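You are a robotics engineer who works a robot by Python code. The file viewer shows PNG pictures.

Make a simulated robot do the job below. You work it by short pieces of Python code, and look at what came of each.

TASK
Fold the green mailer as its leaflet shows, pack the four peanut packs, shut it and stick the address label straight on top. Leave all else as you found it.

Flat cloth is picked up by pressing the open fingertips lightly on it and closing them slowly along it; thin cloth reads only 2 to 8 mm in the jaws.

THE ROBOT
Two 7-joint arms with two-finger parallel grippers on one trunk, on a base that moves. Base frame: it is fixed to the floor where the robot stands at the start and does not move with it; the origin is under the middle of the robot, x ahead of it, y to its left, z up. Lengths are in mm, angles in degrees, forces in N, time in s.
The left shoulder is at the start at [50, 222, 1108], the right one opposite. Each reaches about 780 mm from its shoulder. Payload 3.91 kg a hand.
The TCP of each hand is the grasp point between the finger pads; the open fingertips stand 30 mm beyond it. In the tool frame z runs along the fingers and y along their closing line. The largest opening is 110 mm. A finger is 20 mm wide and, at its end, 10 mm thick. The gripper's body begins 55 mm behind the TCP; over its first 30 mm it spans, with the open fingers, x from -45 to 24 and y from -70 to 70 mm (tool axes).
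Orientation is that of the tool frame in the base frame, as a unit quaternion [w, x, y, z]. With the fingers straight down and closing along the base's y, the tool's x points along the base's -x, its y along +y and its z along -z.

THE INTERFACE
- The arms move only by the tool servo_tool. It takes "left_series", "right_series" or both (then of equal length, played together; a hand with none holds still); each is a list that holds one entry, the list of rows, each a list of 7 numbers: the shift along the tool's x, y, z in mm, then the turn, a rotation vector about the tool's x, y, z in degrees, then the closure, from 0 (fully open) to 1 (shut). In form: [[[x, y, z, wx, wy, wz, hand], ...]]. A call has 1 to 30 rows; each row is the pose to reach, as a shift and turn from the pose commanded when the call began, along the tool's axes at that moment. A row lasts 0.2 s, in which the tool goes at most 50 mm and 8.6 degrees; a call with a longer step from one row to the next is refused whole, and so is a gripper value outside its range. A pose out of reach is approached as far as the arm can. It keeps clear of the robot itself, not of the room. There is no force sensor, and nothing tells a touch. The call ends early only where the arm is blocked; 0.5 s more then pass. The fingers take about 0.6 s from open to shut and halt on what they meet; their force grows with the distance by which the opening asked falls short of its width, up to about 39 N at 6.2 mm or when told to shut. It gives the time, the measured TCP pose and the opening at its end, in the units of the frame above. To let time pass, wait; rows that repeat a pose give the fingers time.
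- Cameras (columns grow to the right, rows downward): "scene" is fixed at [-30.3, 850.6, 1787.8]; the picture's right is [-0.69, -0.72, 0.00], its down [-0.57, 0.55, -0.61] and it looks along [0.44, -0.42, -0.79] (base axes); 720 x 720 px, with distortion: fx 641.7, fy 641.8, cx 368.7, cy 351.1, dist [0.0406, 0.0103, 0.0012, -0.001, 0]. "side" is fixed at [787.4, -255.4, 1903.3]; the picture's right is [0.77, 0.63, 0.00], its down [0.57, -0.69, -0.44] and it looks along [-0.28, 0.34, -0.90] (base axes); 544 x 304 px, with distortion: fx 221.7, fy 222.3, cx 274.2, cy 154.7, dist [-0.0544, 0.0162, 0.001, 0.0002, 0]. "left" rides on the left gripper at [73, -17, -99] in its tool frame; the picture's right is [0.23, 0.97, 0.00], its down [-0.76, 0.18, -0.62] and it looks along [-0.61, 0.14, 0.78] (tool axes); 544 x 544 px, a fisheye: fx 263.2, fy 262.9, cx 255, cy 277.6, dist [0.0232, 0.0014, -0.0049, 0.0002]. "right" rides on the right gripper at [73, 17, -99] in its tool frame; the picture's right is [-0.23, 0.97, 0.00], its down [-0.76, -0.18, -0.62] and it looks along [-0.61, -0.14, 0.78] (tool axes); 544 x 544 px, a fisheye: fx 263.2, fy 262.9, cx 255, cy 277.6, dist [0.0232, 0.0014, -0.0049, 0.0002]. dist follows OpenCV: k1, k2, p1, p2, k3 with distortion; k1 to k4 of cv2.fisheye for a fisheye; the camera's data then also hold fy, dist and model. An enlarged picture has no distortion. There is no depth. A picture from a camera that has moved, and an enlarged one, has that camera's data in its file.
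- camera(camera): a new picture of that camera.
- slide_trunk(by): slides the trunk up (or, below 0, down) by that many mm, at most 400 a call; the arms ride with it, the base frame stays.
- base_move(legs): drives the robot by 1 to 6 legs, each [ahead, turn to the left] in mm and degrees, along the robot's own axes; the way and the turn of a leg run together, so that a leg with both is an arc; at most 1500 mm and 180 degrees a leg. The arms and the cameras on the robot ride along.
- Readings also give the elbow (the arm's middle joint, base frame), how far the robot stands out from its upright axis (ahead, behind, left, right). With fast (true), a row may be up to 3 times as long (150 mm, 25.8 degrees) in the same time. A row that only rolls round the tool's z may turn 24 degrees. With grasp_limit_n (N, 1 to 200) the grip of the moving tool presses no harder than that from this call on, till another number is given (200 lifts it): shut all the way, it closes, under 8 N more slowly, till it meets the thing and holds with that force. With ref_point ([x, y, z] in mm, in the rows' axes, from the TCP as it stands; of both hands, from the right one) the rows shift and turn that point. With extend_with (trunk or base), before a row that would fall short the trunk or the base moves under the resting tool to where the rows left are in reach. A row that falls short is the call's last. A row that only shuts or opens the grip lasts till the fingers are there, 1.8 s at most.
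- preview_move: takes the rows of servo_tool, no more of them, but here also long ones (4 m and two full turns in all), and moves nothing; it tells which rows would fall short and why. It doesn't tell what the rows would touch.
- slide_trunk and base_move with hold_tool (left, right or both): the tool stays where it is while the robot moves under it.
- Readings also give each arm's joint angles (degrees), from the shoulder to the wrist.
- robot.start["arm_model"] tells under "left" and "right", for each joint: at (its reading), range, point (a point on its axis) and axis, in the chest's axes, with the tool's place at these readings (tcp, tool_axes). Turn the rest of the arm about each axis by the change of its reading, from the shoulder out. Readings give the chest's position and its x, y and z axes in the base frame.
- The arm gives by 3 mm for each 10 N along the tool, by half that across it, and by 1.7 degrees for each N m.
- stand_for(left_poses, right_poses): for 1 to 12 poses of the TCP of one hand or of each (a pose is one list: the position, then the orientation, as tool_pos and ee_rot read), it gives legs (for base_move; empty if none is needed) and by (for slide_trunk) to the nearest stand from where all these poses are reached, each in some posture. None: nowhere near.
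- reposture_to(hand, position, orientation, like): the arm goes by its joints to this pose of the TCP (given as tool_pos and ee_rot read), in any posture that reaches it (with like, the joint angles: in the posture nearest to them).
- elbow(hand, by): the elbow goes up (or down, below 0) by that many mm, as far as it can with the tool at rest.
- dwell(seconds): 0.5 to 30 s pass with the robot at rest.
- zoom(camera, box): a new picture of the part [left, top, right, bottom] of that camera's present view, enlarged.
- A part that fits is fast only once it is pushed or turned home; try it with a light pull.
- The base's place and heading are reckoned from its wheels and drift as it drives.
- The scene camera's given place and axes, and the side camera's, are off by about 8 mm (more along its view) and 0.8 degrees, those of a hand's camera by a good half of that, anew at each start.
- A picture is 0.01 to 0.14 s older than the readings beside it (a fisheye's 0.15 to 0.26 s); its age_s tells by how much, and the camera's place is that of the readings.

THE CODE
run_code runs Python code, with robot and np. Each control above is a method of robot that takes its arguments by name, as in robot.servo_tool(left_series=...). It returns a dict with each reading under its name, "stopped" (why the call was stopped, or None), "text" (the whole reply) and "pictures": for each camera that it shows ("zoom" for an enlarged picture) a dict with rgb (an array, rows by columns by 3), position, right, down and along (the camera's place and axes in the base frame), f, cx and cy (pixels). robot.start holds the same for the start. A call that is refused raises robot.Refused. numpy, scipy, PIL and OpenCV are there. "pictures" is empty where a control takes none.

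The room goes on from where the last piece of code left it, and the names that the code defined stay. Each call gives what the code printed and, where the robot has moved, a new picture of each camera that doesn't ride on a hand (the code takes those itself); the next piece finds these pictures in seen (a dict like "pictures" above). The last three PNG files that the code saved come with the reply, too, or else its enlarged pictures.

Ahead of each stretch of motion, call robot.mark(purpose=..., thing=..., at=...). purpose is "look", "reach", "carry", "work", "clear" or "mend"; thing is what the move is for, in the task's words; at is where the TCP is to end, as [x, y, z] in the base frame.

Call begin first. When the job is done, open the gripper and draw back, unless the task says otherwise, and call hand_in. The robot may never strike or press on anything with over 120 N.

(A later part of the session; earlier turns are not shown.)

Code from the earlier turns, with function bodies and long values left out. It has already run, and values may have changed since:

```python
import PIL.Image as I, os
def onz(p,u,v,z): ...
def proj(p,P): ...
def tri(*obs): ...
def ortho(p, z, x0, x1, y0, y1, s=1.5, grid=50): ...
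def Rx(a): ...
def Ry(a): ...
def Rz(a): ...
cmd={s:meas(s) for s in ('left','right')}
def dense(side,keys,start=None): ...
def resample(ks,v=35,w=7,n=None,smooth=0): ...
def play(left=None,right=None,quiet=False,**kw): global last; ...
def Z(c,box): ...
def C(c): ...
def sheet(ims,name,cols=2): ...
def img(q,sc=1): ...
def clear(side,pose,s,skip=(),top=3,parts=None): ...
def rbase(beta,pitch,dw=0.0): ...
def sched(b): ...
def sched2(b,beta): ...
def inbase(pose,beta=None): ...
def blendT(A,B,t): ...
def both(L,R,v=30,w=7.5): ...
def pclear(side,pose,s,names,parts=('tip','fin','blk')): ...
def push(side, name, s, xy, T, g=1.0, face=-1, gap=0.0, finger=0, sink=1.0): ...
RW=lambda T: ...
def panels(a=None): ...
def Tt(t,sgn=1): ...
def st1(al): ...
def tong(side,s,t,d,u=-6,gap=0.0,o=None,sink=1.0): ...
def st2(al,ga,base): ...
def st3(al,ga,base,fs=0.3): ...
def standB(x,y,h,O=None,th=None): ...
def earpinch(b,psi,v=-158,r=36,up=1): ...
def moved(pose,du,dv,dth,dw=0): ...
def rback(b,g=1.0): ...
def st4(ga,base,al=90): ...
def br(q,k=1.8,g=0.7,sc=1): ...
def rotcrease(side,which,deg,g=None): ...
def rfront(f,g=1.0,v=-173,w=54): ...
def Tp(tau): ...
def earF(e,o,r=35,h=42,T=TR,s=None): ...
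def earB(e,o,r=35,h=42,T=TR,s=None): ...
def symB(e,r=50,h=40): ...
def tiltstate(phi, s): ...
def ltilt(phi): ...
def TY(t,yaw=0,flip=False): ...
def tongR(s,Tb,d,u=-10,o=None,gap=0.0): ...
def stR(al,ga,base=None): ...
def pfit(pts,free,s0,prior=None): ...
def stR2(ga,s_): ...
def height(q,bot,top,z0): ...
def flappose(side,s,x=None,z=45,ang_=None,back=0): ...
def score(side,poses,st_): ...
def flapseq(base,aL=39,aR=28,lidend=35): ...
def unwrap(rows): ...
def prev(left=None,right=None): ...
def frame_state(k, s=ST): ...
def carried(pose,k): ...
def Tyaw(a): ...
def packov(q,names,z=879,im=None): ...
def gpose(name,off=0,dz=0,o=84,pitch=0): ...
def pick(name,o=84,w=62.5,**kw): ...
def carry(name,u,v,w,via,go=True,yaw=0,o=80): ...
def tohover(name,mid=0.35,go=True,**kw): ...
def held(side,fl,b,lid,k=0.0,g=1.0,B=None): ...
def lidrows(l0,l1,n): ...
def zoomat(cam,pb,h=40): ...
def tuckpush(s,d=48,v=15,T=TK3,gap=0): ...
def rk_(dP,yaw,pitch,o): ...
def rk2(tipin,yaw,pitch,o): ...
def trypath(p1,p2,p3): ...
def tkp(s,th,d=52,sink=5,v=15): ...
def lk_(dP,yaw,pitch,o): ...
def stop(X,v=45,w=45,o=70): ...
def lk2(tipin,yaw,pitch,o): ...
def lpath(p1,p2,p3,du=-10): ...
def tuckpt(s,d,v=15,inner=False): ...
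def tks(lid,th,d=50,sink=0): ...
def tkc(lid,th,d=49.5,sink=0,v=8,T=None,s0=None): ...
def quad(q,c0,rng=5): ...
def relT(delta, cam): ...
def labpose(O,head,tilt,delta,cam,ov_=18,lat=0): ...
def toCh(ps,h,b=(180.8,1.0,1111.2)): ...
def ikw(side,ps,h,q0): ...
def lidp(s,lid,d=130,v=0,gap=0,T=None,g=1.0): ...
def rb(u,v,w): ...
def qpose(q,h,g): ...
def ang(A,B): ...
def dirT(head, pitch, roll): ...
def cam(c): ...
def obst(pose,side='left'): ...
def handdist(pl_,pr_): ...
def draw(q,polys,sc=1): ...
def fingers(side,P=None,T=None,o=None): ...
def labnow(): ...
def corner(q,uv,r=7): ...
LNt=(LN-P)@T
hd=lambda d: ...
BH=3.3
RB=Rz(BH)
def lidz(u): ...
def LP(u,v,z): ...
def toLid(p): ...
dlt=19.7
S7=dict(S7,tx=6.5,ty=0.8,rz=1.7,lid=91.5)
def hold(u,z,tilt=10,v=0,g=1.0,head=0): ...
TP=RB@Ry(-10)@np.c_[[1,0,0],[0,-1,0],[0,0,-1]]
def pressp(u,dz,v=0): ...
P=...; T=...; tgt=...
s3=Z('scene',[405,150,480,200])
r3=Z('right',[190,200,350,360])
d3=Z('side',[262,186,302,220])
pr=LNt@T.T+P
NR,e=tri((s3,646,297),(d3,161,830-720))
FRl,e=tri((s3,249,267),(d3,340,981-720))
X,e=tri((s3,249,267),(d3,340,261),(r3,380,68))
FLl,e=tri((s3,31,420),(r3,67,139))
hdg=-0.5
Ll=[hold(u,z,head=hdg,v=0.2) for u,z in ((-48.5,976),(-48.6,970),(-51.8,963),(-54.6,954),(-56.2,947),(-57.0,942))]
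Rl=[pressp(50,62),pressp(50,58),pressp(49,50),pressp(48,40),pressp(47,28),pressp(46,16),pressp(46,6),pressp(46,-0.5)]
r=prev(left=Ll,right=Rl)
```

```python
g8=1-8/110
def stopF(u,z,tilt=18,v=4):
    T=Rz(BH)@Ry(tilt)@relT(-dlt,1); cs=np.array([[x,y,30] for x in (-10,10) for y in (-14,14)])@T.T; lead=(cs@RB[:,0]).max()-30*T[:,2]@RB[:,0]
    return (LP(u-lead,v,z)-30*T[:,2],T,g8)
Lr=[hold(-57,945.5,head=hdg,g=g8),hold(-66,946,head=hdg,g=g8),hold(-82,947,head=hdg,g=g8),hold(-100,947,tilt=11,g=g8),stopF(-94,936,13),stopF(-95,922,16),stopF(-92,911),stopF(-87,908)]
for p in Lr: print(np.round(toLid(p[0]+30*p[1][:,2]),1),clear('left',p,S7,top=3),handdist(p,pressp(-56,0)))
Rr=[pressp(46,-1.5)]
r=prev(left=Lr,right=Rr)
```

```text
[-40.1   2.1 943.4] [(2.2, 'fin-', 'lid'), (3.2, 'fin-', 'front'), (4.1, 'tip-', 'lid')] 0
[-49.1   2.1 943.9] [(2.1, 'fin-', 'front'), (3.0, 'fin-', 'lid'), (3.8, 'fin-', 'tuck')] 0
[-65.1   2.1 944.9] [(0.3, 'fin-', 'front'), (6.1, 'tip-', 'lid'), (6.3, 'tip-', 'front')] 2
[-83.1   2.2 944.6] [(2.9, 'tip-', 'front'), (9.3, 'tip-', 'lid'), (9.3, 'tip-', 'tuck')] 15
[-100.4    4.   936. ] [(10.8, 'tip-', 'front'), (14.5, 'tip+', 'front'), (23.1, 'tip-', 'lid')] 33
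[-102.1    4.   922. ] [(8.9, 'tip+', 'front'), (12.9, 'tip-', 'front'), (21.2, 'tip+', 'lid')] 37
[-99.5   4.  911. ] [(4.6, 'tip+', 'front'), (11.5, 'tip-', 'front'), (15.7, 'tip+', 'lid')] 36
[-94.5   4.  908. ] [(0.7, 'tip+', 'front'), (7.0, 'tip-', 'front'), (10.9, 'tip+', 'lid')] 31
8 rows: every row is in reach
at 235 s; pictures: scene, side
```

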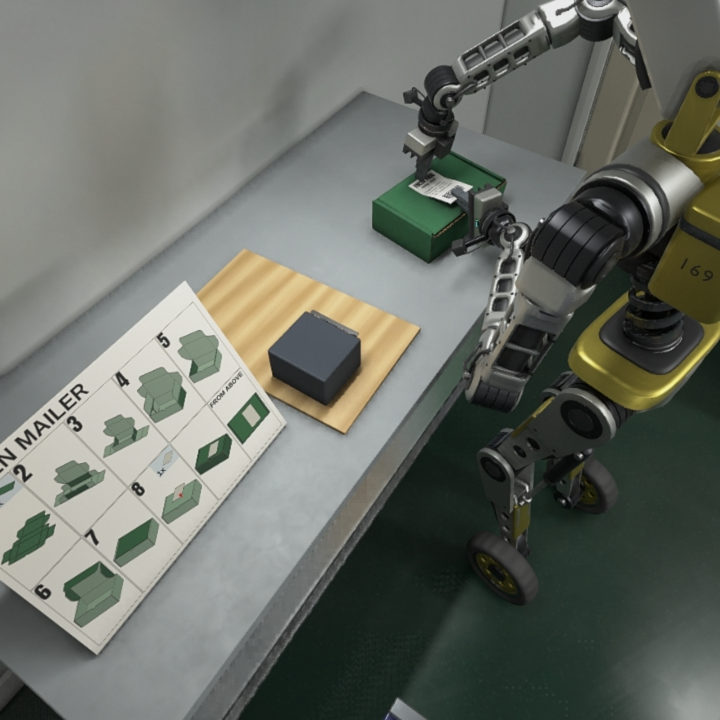

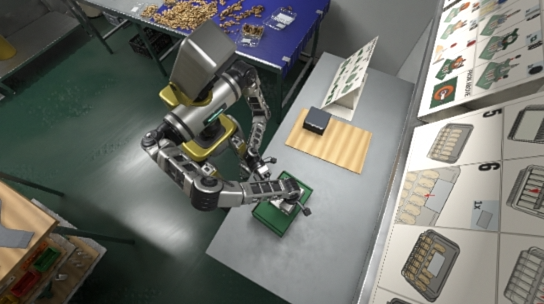

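```python
Lr=[hold(-57,945.5,head=hdg,g=g8),hold(-62,946.4,head=hdg,g=g8),hold(-72,948.2,head=hdg,g=g8),hold(-84,950,head=hdg,g=g8)]
for p in Lr: print(clear('left',p,S7,top=2))
robot.mark(purpose='clear',thing='address label',at=[float(x) for x in Lr[-1][0]])
play(left=Lr,right=[pressp(46,-1.5)])
s2=Z('scene',[395,145,490,240]); d2=Z('side',[255,175,310,230]); qr=C('right'); ql=Z('left',[160,70,340,300])
pol=[(tgt,(255,255,0))]
sheet([draw(s2,pol),draw(ql,pol,1.3)],'a.png')
```

```text
[(2.2, 'fin-', 'lid'), (3.2, 'fin-', 'front')]
[(3.2, 'fin-', 'front'), (3.2, 'fin-', 'lid')]
[(3.3, 'fin-', 'front'), (5.2, 'fin-', 'lid')]
[(3.3, 'fin-', 'front'), (8.9, 'tip-', 'front')]
t 237.0 rows 4
 left: pos [565.8 -21.6 953. ] box [-90.   10.4 103. ] d [-1.4  0.2  0.2] da 0.4 w 8.1 q [  2  14 -59 118 -53 -52 -27]
 right: pos [710.5 -24.7 956.8] box [ 54.5   3.3 106.8] d [-2.6  1.2  0.4] da 0.6 w 0.1 q [ 105    5 -128   74  -72   56   58]
at 237 s; pictures: scene, side, a.png
```

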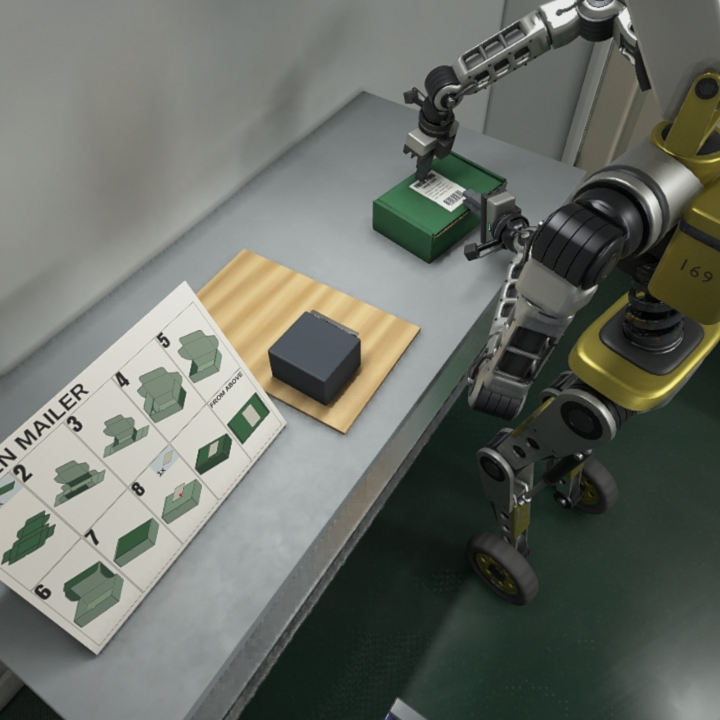

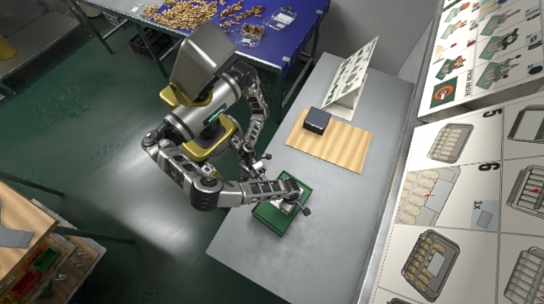

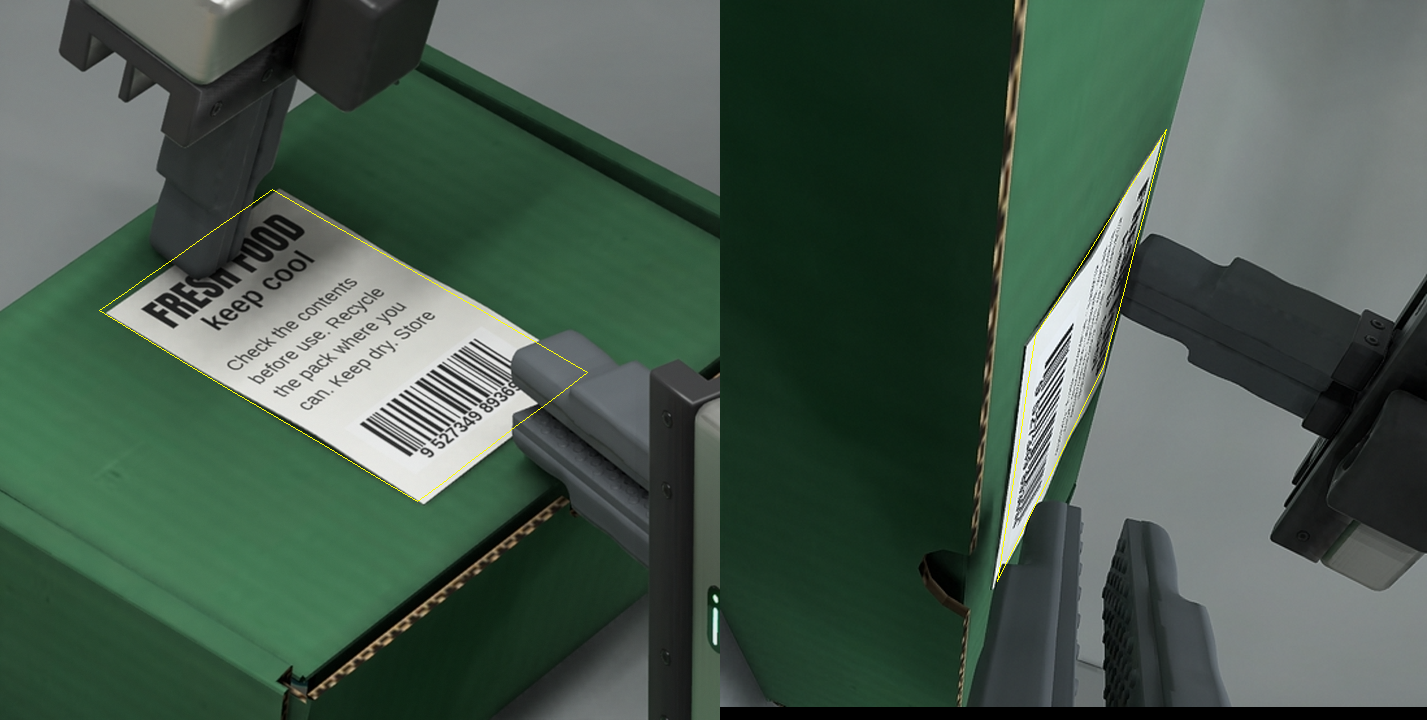

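```python
Ls=[hold(-103,951,tilt=11,g=g8),stopF(-96,939,13),stopF(-97,923,16),stopF(-94,911),stopF(-88.3,908)]
for p in Ls: print(clear('left',p,dict(S7,tx=5),top=2))
cur=(cmd['right'][0],cmd['right'][1],1.0)
Rw=[cur]*5+[pressp(u,-2.0) for u in (40,30,18,6,-6,-18,-30,-41,-49,-52)]
r=prev(left=Ls,right=Rw)
if 'every row' in r['text']:
    robot.mark(purpose='work',thing='address label',at=[float(x) for x in Rw[-1][0]])
    play(left=Ls,right=Rw)
    s2=Z('scene',[365,125,515,280]); qr=C('right'); ql=C('left')
    sheet([draw(s2,pol),draw(qr,pol,1.3),draw(ql,pol,1.3)],'a.png')
```

```text
[(6.5, 'tip-', 'front'), (13.2, 'tip-', 'lid')]
[(12.0, 'tip-', 'front'), (17.2, 'tip+', 'front')]
[(9.6, 'tip+', 'front'), (13.3, 'tip-', 'front')]
[(5.1, 'tip+', 'front'), (12.0, 'tip-', 'front')]
[(0.5, 'tip+', 'front'), (6.8, 'tip-', 'front')]
15 rows: every row is in reach
t 240.8 rows 15
 left: pos [536.7 -22.1 918.7] box [-119.1   10.7   68.7] d [-2.6 -0.4  2. ] da 0.1 w 8.1 q [  8  19 -69 119 -48 -63 -19]
 right: pos [613.1 -28.4 955.8] box [-42.9   2.3 105.8] d [-2.1  3.1  2.7] da 0.5 w 0.1 q [ 111   11 -128  101  -84   52   82]
at 241 s; pictures: scene, side, a.png
```

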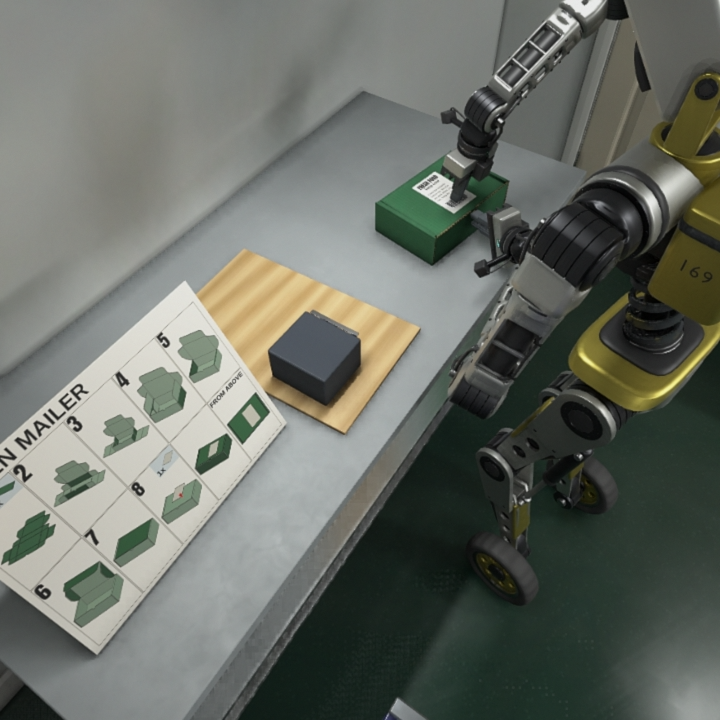

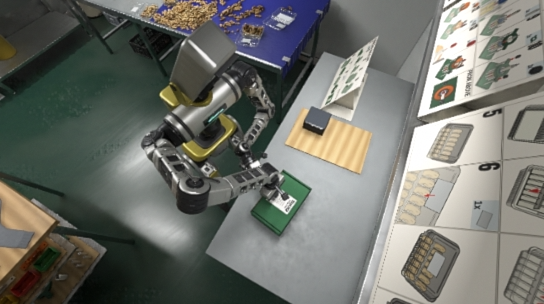

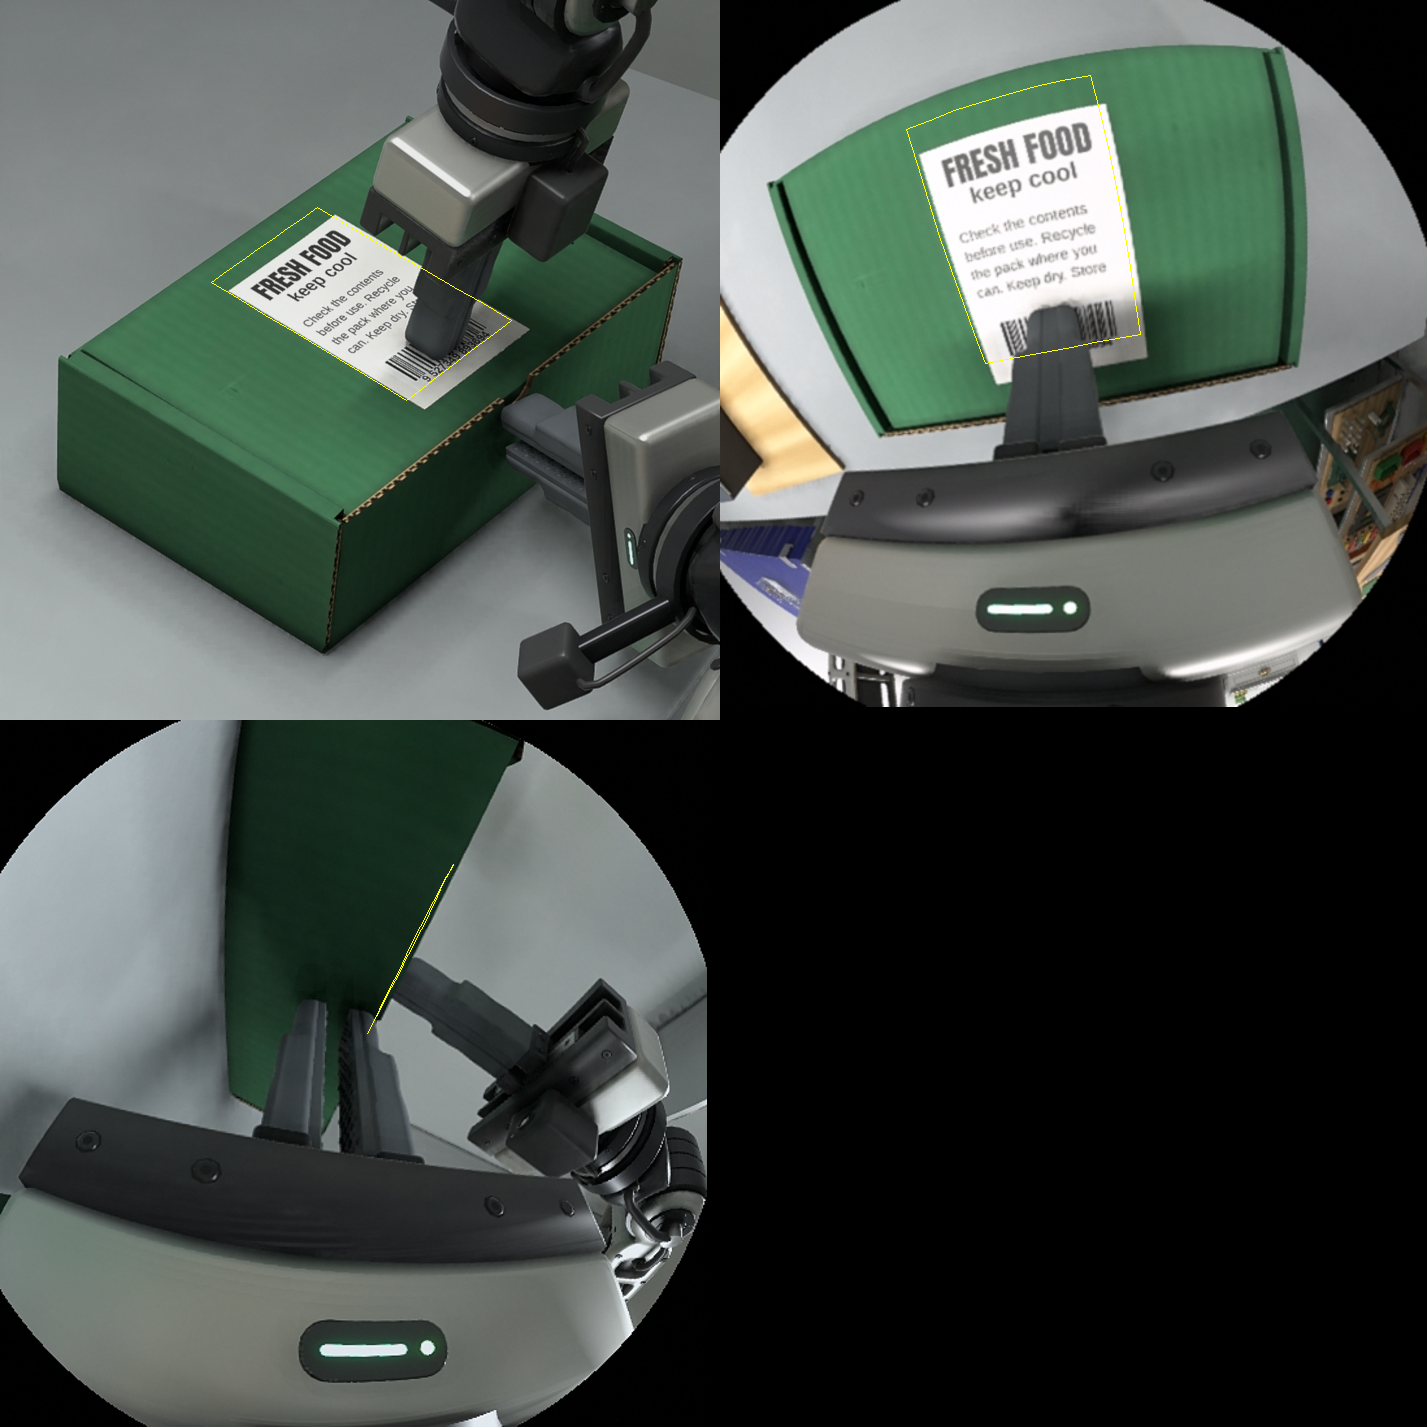

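```python
S8=dict(S7,tx=-3.5,f=89.5)
Tl_=cmd['left'][1]; Pl_=cmd['left'][0]
Rf=[pressp(-57,-2),pressp(-61,-1.5),pressp(-61,6)]
Rf+=resample(dense('right',[(pressp(-58,45)[0]+[0,-8,0],TP,0.9),(np.array([610,-150,1090.]),Rx(12)@TP,0.0)],start=Rf[-1]),v=28,w=7,smooth=1)
Lf=[(Pl_,Tl_,g8)]*3
Lf+=resample(dense('left',[(Pl_+[-20,8,6],Tl_,g8),(np.array([525,55,975.]),dirT(-6,15,0),0.8),(np.array([560,165,1035.]),dirT(8,12,0),0.0)]),v=28,w=7,smooth=1)
n=max(len(Lf),len(Rf))
for i in range(n):
    pl_,pr_=Lf[min(i,len(Lf)-1)],Rf[min(i,len(Rf)-1)]
    print(np.round(pl_[0]),round(pl_[2],2),clear('left',pl_,S8,top=1),obst(pl_)[0],np.round(pr_[0]),round(pr_[2],2),handdist(pl_,pr_))
r=prev(left=Lf,right=Rf)
```

```text
[539. -22. 917.] 0.93 [(-2.2, 'tip+', 'front')] (100.2, 'cam', 'board') [610. -32. 953.] 1.0 31
[539. -22. 917.] 0.93 [(-2.2, 'tip+', 'front')] (100.2, 'cam', 'board') [606. -32. 953.] 1.0 28
[539. -22. 917.] 0.93 [(-2.2, 'tip+', 'front')] (100.2, 'cam', 'board') [606. -32. 961.] 1.0 29
[523.  -8. 927.] 0.91 [(12.8, 'tip+', 'front')] (96.2, 'cam', 'board') [608. -37. 986.] 0.94 53
[521.  12. 943.] 0.88 [(18.6, 'tip-', 'front')] (94.6, 'cam', 'board') [ 609.  -52. 1006.] 0.8 63
[523.  33. 958.] 0.84 [(19.5, 'tip-', 'front')] (96.8, 'cam', 'board') [ 610.  -70. 1025.] 0.65 79
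[527.  55. 973.] 0.74 [(20.2, 'tip-', 'front')] (102.2, 'cam', 'board') [ 610.  -90. 1041.] 0.49 91
[532.  77. 986.] 0.63 [(23.3, 'tip-', 'wL')] (111.4, 'cam', 'board') [ 610. -110. 1057.] 0.33 116
[539.  99. 999.] 0.48 [(26.0, 'tip-', 'wL')] (117.8, 'body', 'board') [ 610. -130. 1074.] 0.16 150
[ 546.  121. 1011.] 0.32 [(36.0, 'tip-', 'wL')] (116.2, 'body', 'board') [ 610. -150. 1090.] 0.0 177
[ 553.  143. 1023.] 0.16 [(54.4, 'tip-', 'sL')] (112.6, 'fin-', 'board') [ 610. -150. 1090.] 0.0 191
[ 560.  165. 1035.] 0.0 [(73.2, 'fin-', 'wL')] (108.6, 'fin-', 'board') [ 610. -150. 1090.] 0.0 207
12 rows: left hand would fall short: row 12 (row 12: joint 4 at its end (1 is at the shoulder); short by 10.0 mm and 1.0 degrees; the last pose is in reach with the trunk moved by -300.0 mm; with extend_with the robot looks for a place from which the rows are in reach)
at 241 s; pictures: scene, side
```

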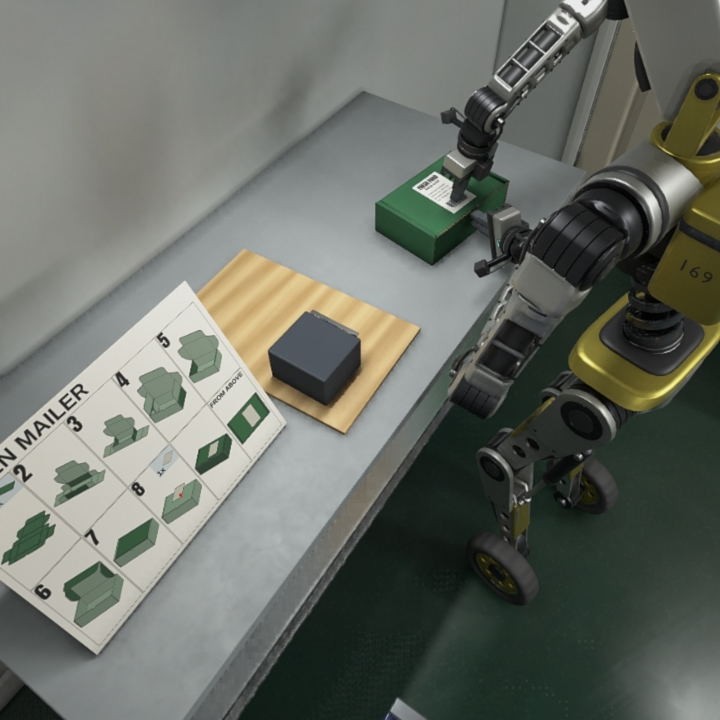

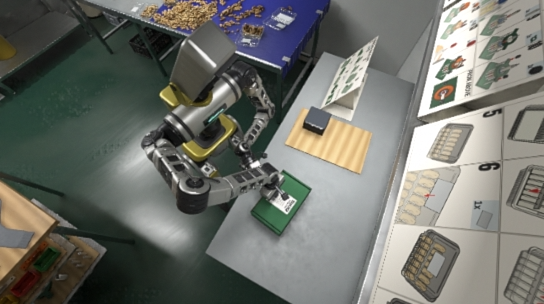

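```python
Rf=[pressp(-57,-2),pressp(-61,-1.5),pressp(-61,6)]
Rf+=resample(dense('right',[(pressp(-59,45)[0]+[0,-10,0],TP,0.9),(np.array([560,-190,1085.]),Rx(12)@TP,0.0)],start=Rf[-1]),v=28,w=7,smooth=1)
Lf=[(Pl_,Tl_,g8)]*3
Lf+=resample(dense('left',[(Pl_+[-20,8,6],Tl_,g8),(np.array([524,58,972.]),dirT(-2,13,0),0.8),(np.array([560,185,1015.]),dirT(24,5,0),0.0)]),v=28,w=7,smooth=1)
n=max(len(Lf),len(Rf)); cl=[]
for i in range(3,n):
    pl_,pr_=Lf[min(i,len(Lf)-1)],Rf[min(i,len(Rf)-1)]
    cl.append((clear('left',pl_,S8,top=1)[0][0],obst(pl_)[0][0],handdist(pl_,pr_)))
print(cl)
r=prev(left=Lf,right=Rf)
if 'every row' in r['text'] and min(min(c_) for c_ in cl)>8:
    robot.mark(purpose='clear',thing='address label and green mailer',at=[float(x) for x in Rf[-1][0]])
    play(left=Lf,right=Rf)
    s2=Z('scene',[365,135,520,285]); d2=Z('side',[245,162,320,242]); qr=C('right'); ql=C('left')
    sheet([br(s2),br(d2,sc=1.3),br(qr,sc=1.3),br(ql,sc=1.3)],'a.png')
```

```text
[(13.1, 96.1, 54), (18.7, 93.6, 62), (19.4, 94.8, 68), (18.0, 96.8, 84), (18.2, 102.1, 116), (22.2, 106.8, 157), (41.5, 99.7, 189), (58.7, 90.3, 217), (56.3, 85.2, 228)]
12 rows: every row is in reach
t 243.6 rows 12
 left: pos [ 558.7  187.1 1015.3] box [-91.3 219.2 165.3] d [-1.2  2.1  0.3] da 0.3 w 109.8 q [  7  31 -56 135 -62 -93 -20]
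 right: pos [ 559.3 -188.6 1084.4] box [-101.2 -156.4  234.4] d [-0.7  1.4 -0.6] da 0.3 w 110.0 q [ 130   59 -124  126  -76   64   59]
at 244 s; pictures: scene, side, a.png
```

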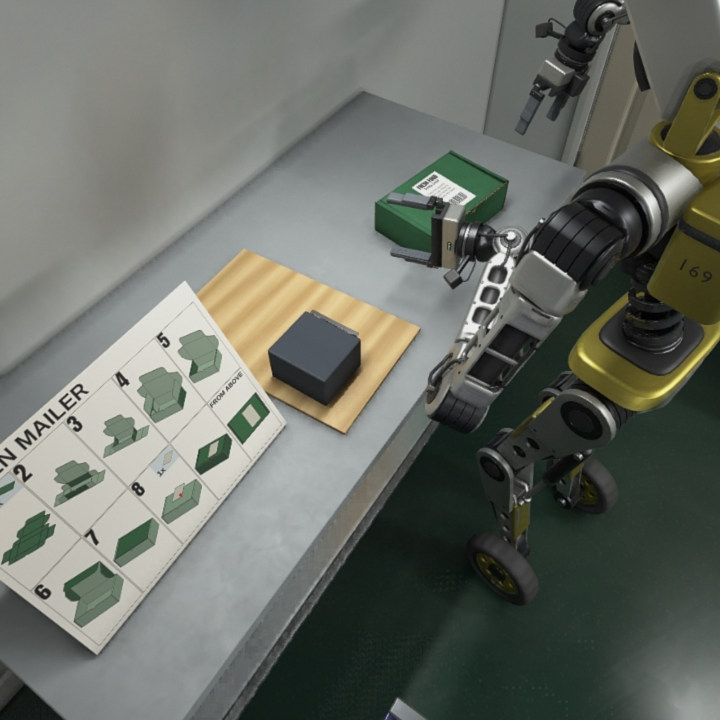

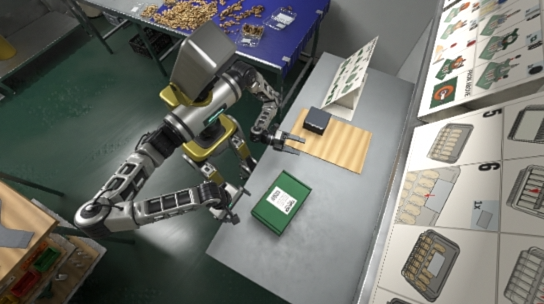

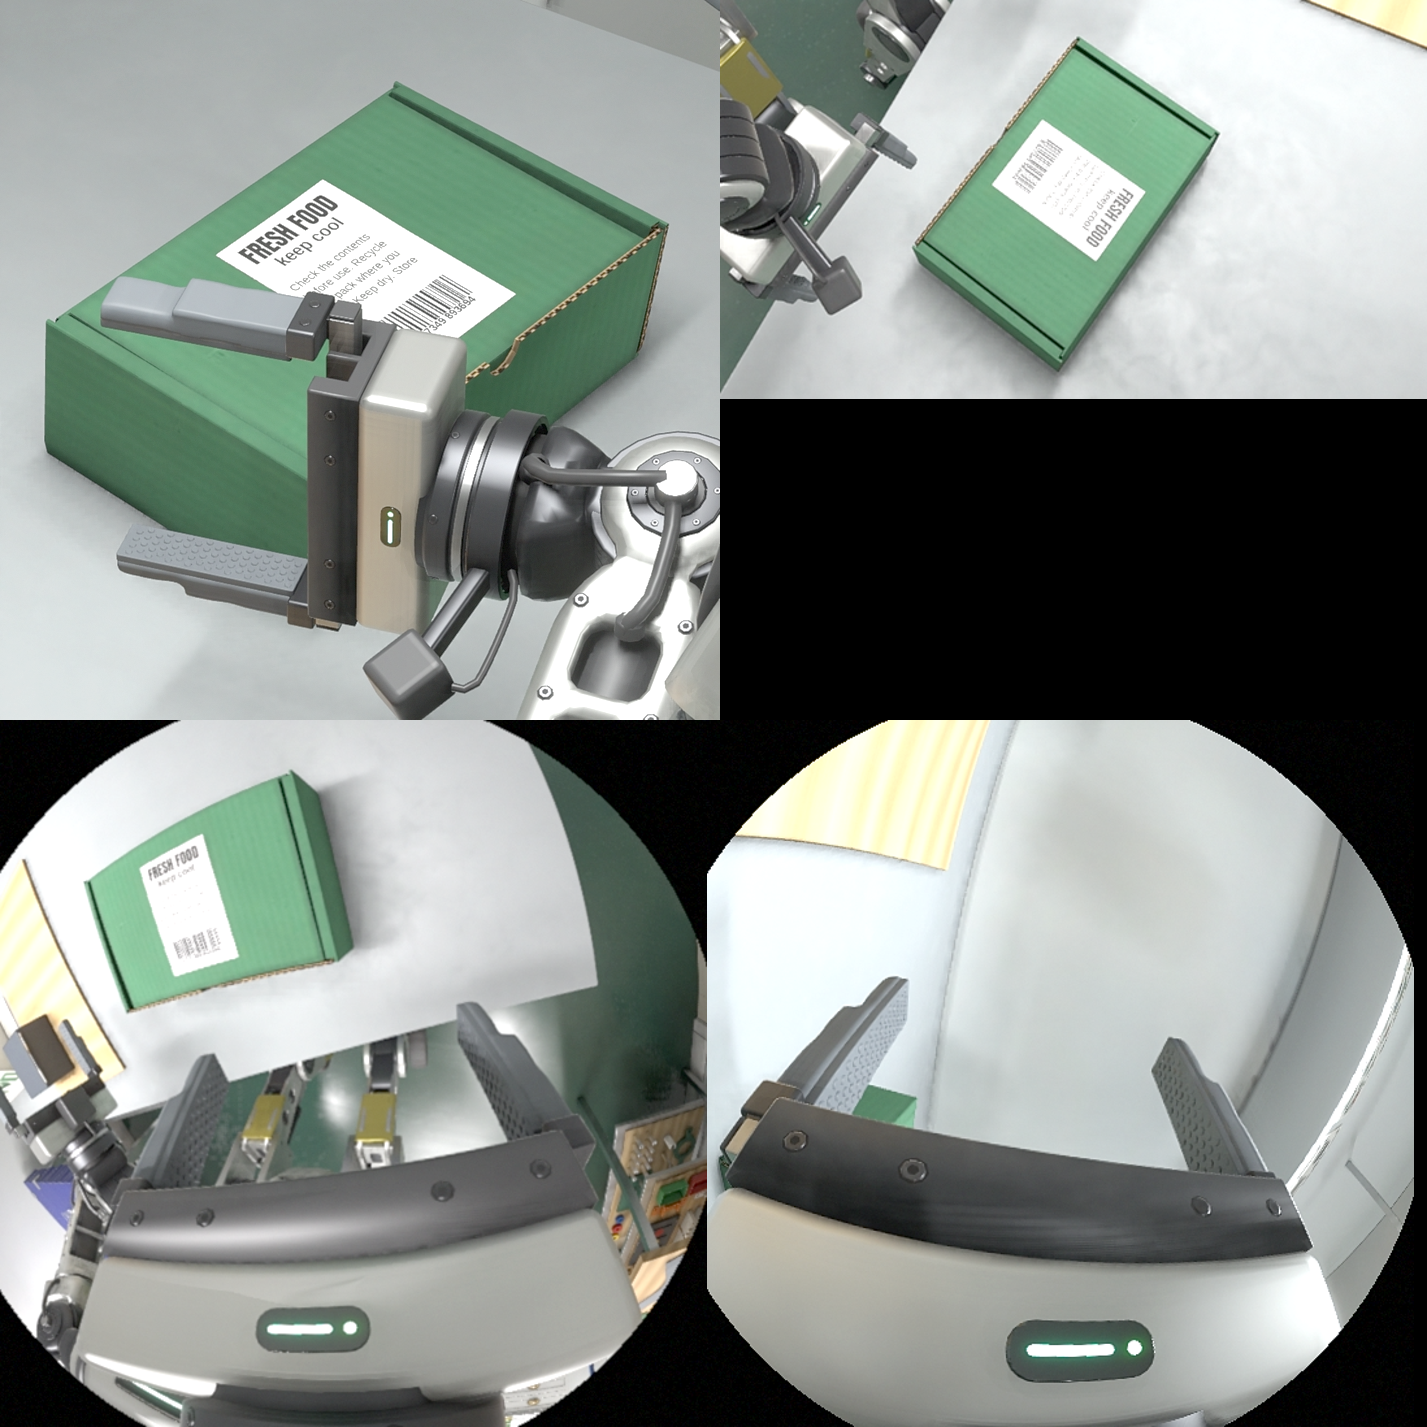

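```python
last=robot.dwell(seconds=3)
d2=Z('side',[245,162,320,242]); s2=Z('scene',[365,135,520,285])
cq=quad(d2,np.array([(1044-720,120),(992-720,185),(1095-720,261),(1145-720,190)])/1.3,rng=4)
Q4=np.array([onz(d2,*c_,925.6) for c_ in cq]); print(np.round(Q4,1))
print('label heading',hd(Q4[2]+Q4[3]-Q4[0]-Q4[1]),'size',np.linalg.norm(Q4[1]-Q4[0]),np.linalg.norm(Q4[2]-Q4[1]))
for i,uv in ((1,(516,294)),(2,(324,180)),(3,(217,255))):
    X,e=tri((s2,*corner(s2,uv,4)),(d2,*cq[i])); print('corner',np.round(X,1),e)
B1,e=tri((s2,71,313),(d2,(1208-720)/1.3,139/1.3)); B2,e2=tri((s2,392,96),(d2,(1065-720)/1.3,346/1.3)); print(np.round(B1,1),np.round(B2,1),e,e2,'box heading',hd(B1-B2)-90)
h_=np.radians(hd(B1-B2)-90); cen_=(B1+B2)/2-76.5*np.array([np.cos(h_),np.sin(h_),0]); print('label offset from lid centre',np.round(Q4.mean(0)-cen_,1)[:2])
o2=ortho(d2,925.6,550,760,-175,115,3,50)
a0=I.fromarray(np.asarray(robot.start['pictures']['scene']['rgb'])); a1=img(C('scene'))
sheet([a0,a1,o2,br(Z('right',[50,25,290,250]),sc=1.2)],'a.png')
```

```text
[[594.8   5.  925.6]
 [598.8 -71.3 925.6]
 [712.6 -64.4 925.6]
 [708.7  12.  925.6]]
label heading 3.4721719691772943 size 76.47318723629277 114.03276393634827
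corner [598.8 -70.8 924.1] [0.3, 0.3]
corner [712.9 -64.9 928.3] [0.1, 0.1]
corner [708.9  11.4 927.5] [0.0, 0.0]
[724.4  87.7 927. ] [ 735.9 -137.5  927.4] [0.5, 0.5] [1.1, 1.1] box heading 2.914696514855933
label offset from lid centre [-0.  -0.9]
at 247 s; pictures: scene, side, a.png
```

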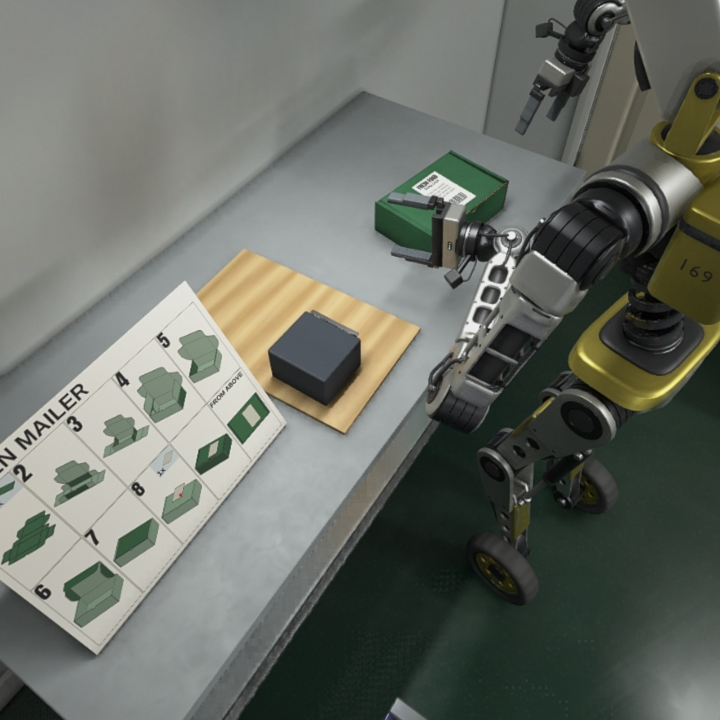

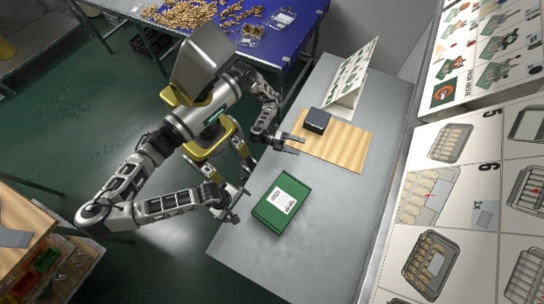

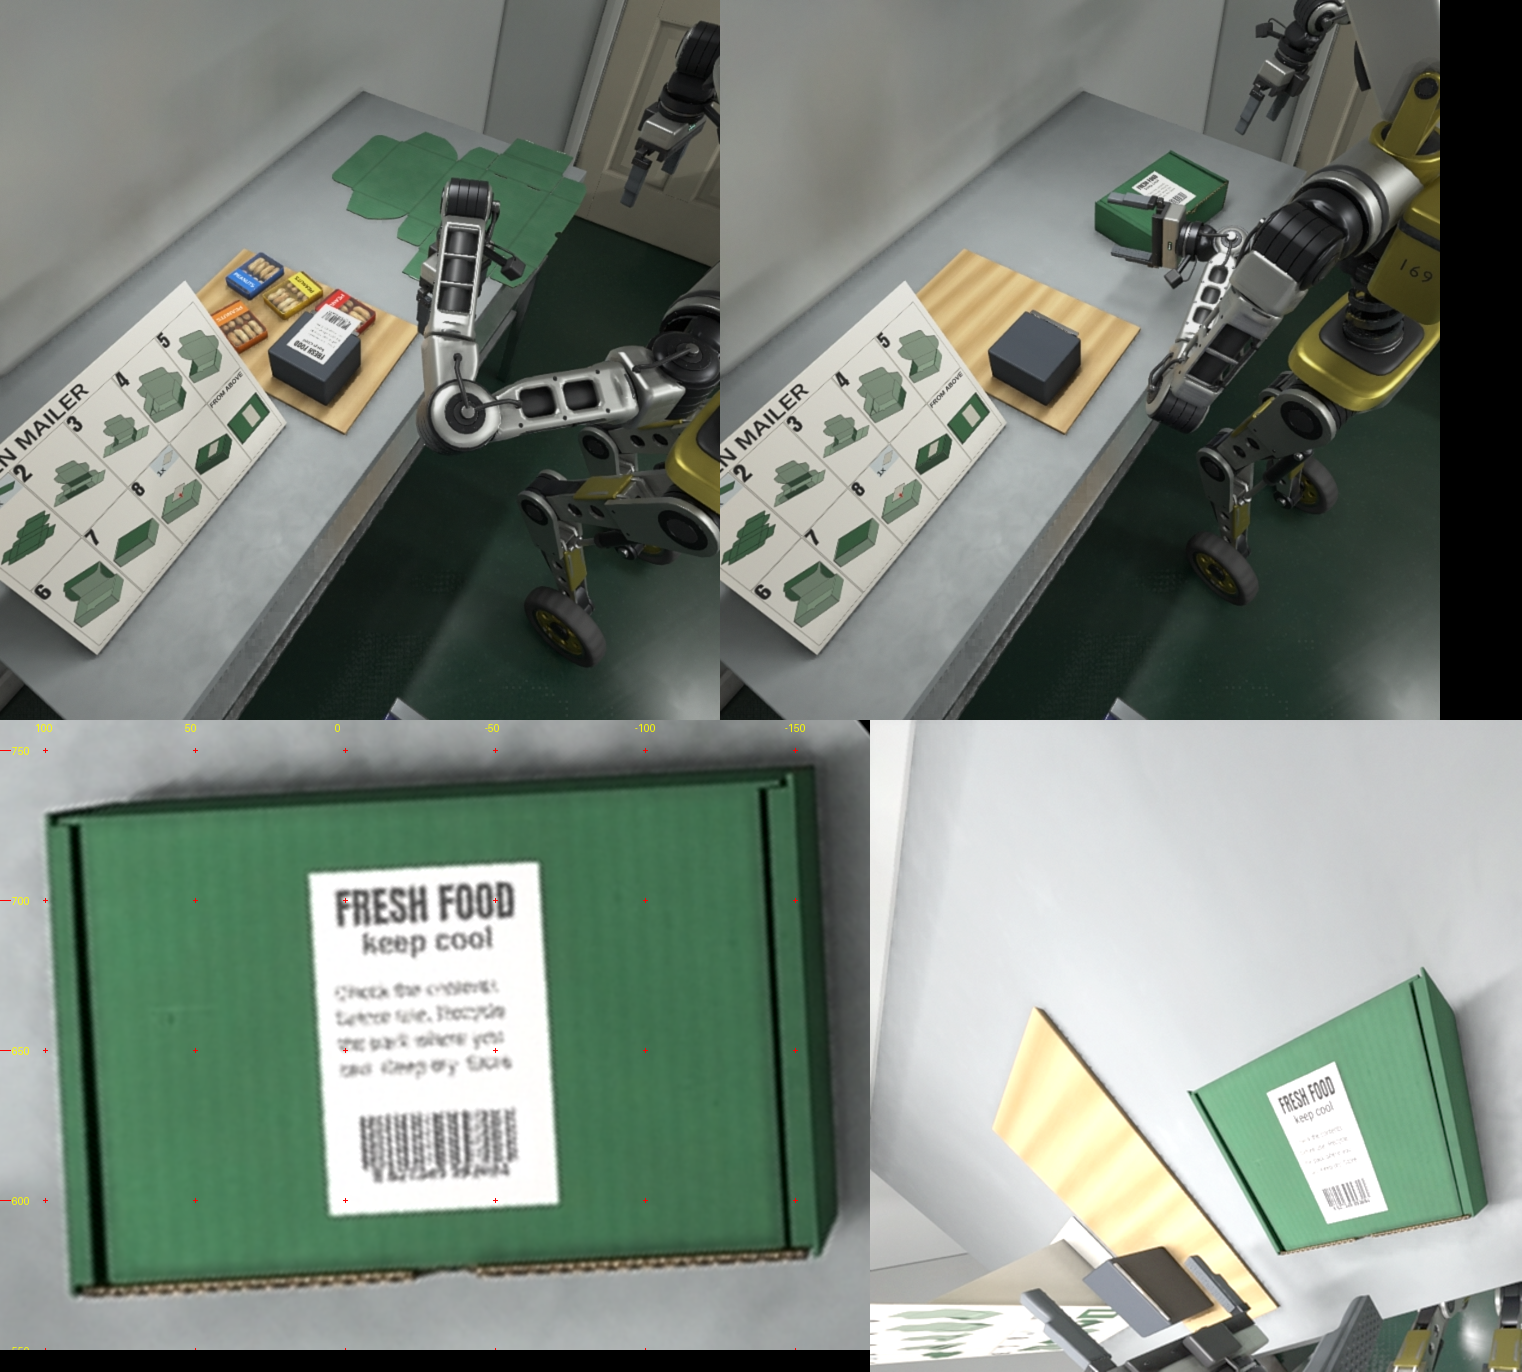

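Request:
hand_in()

```text
Handed in.
```

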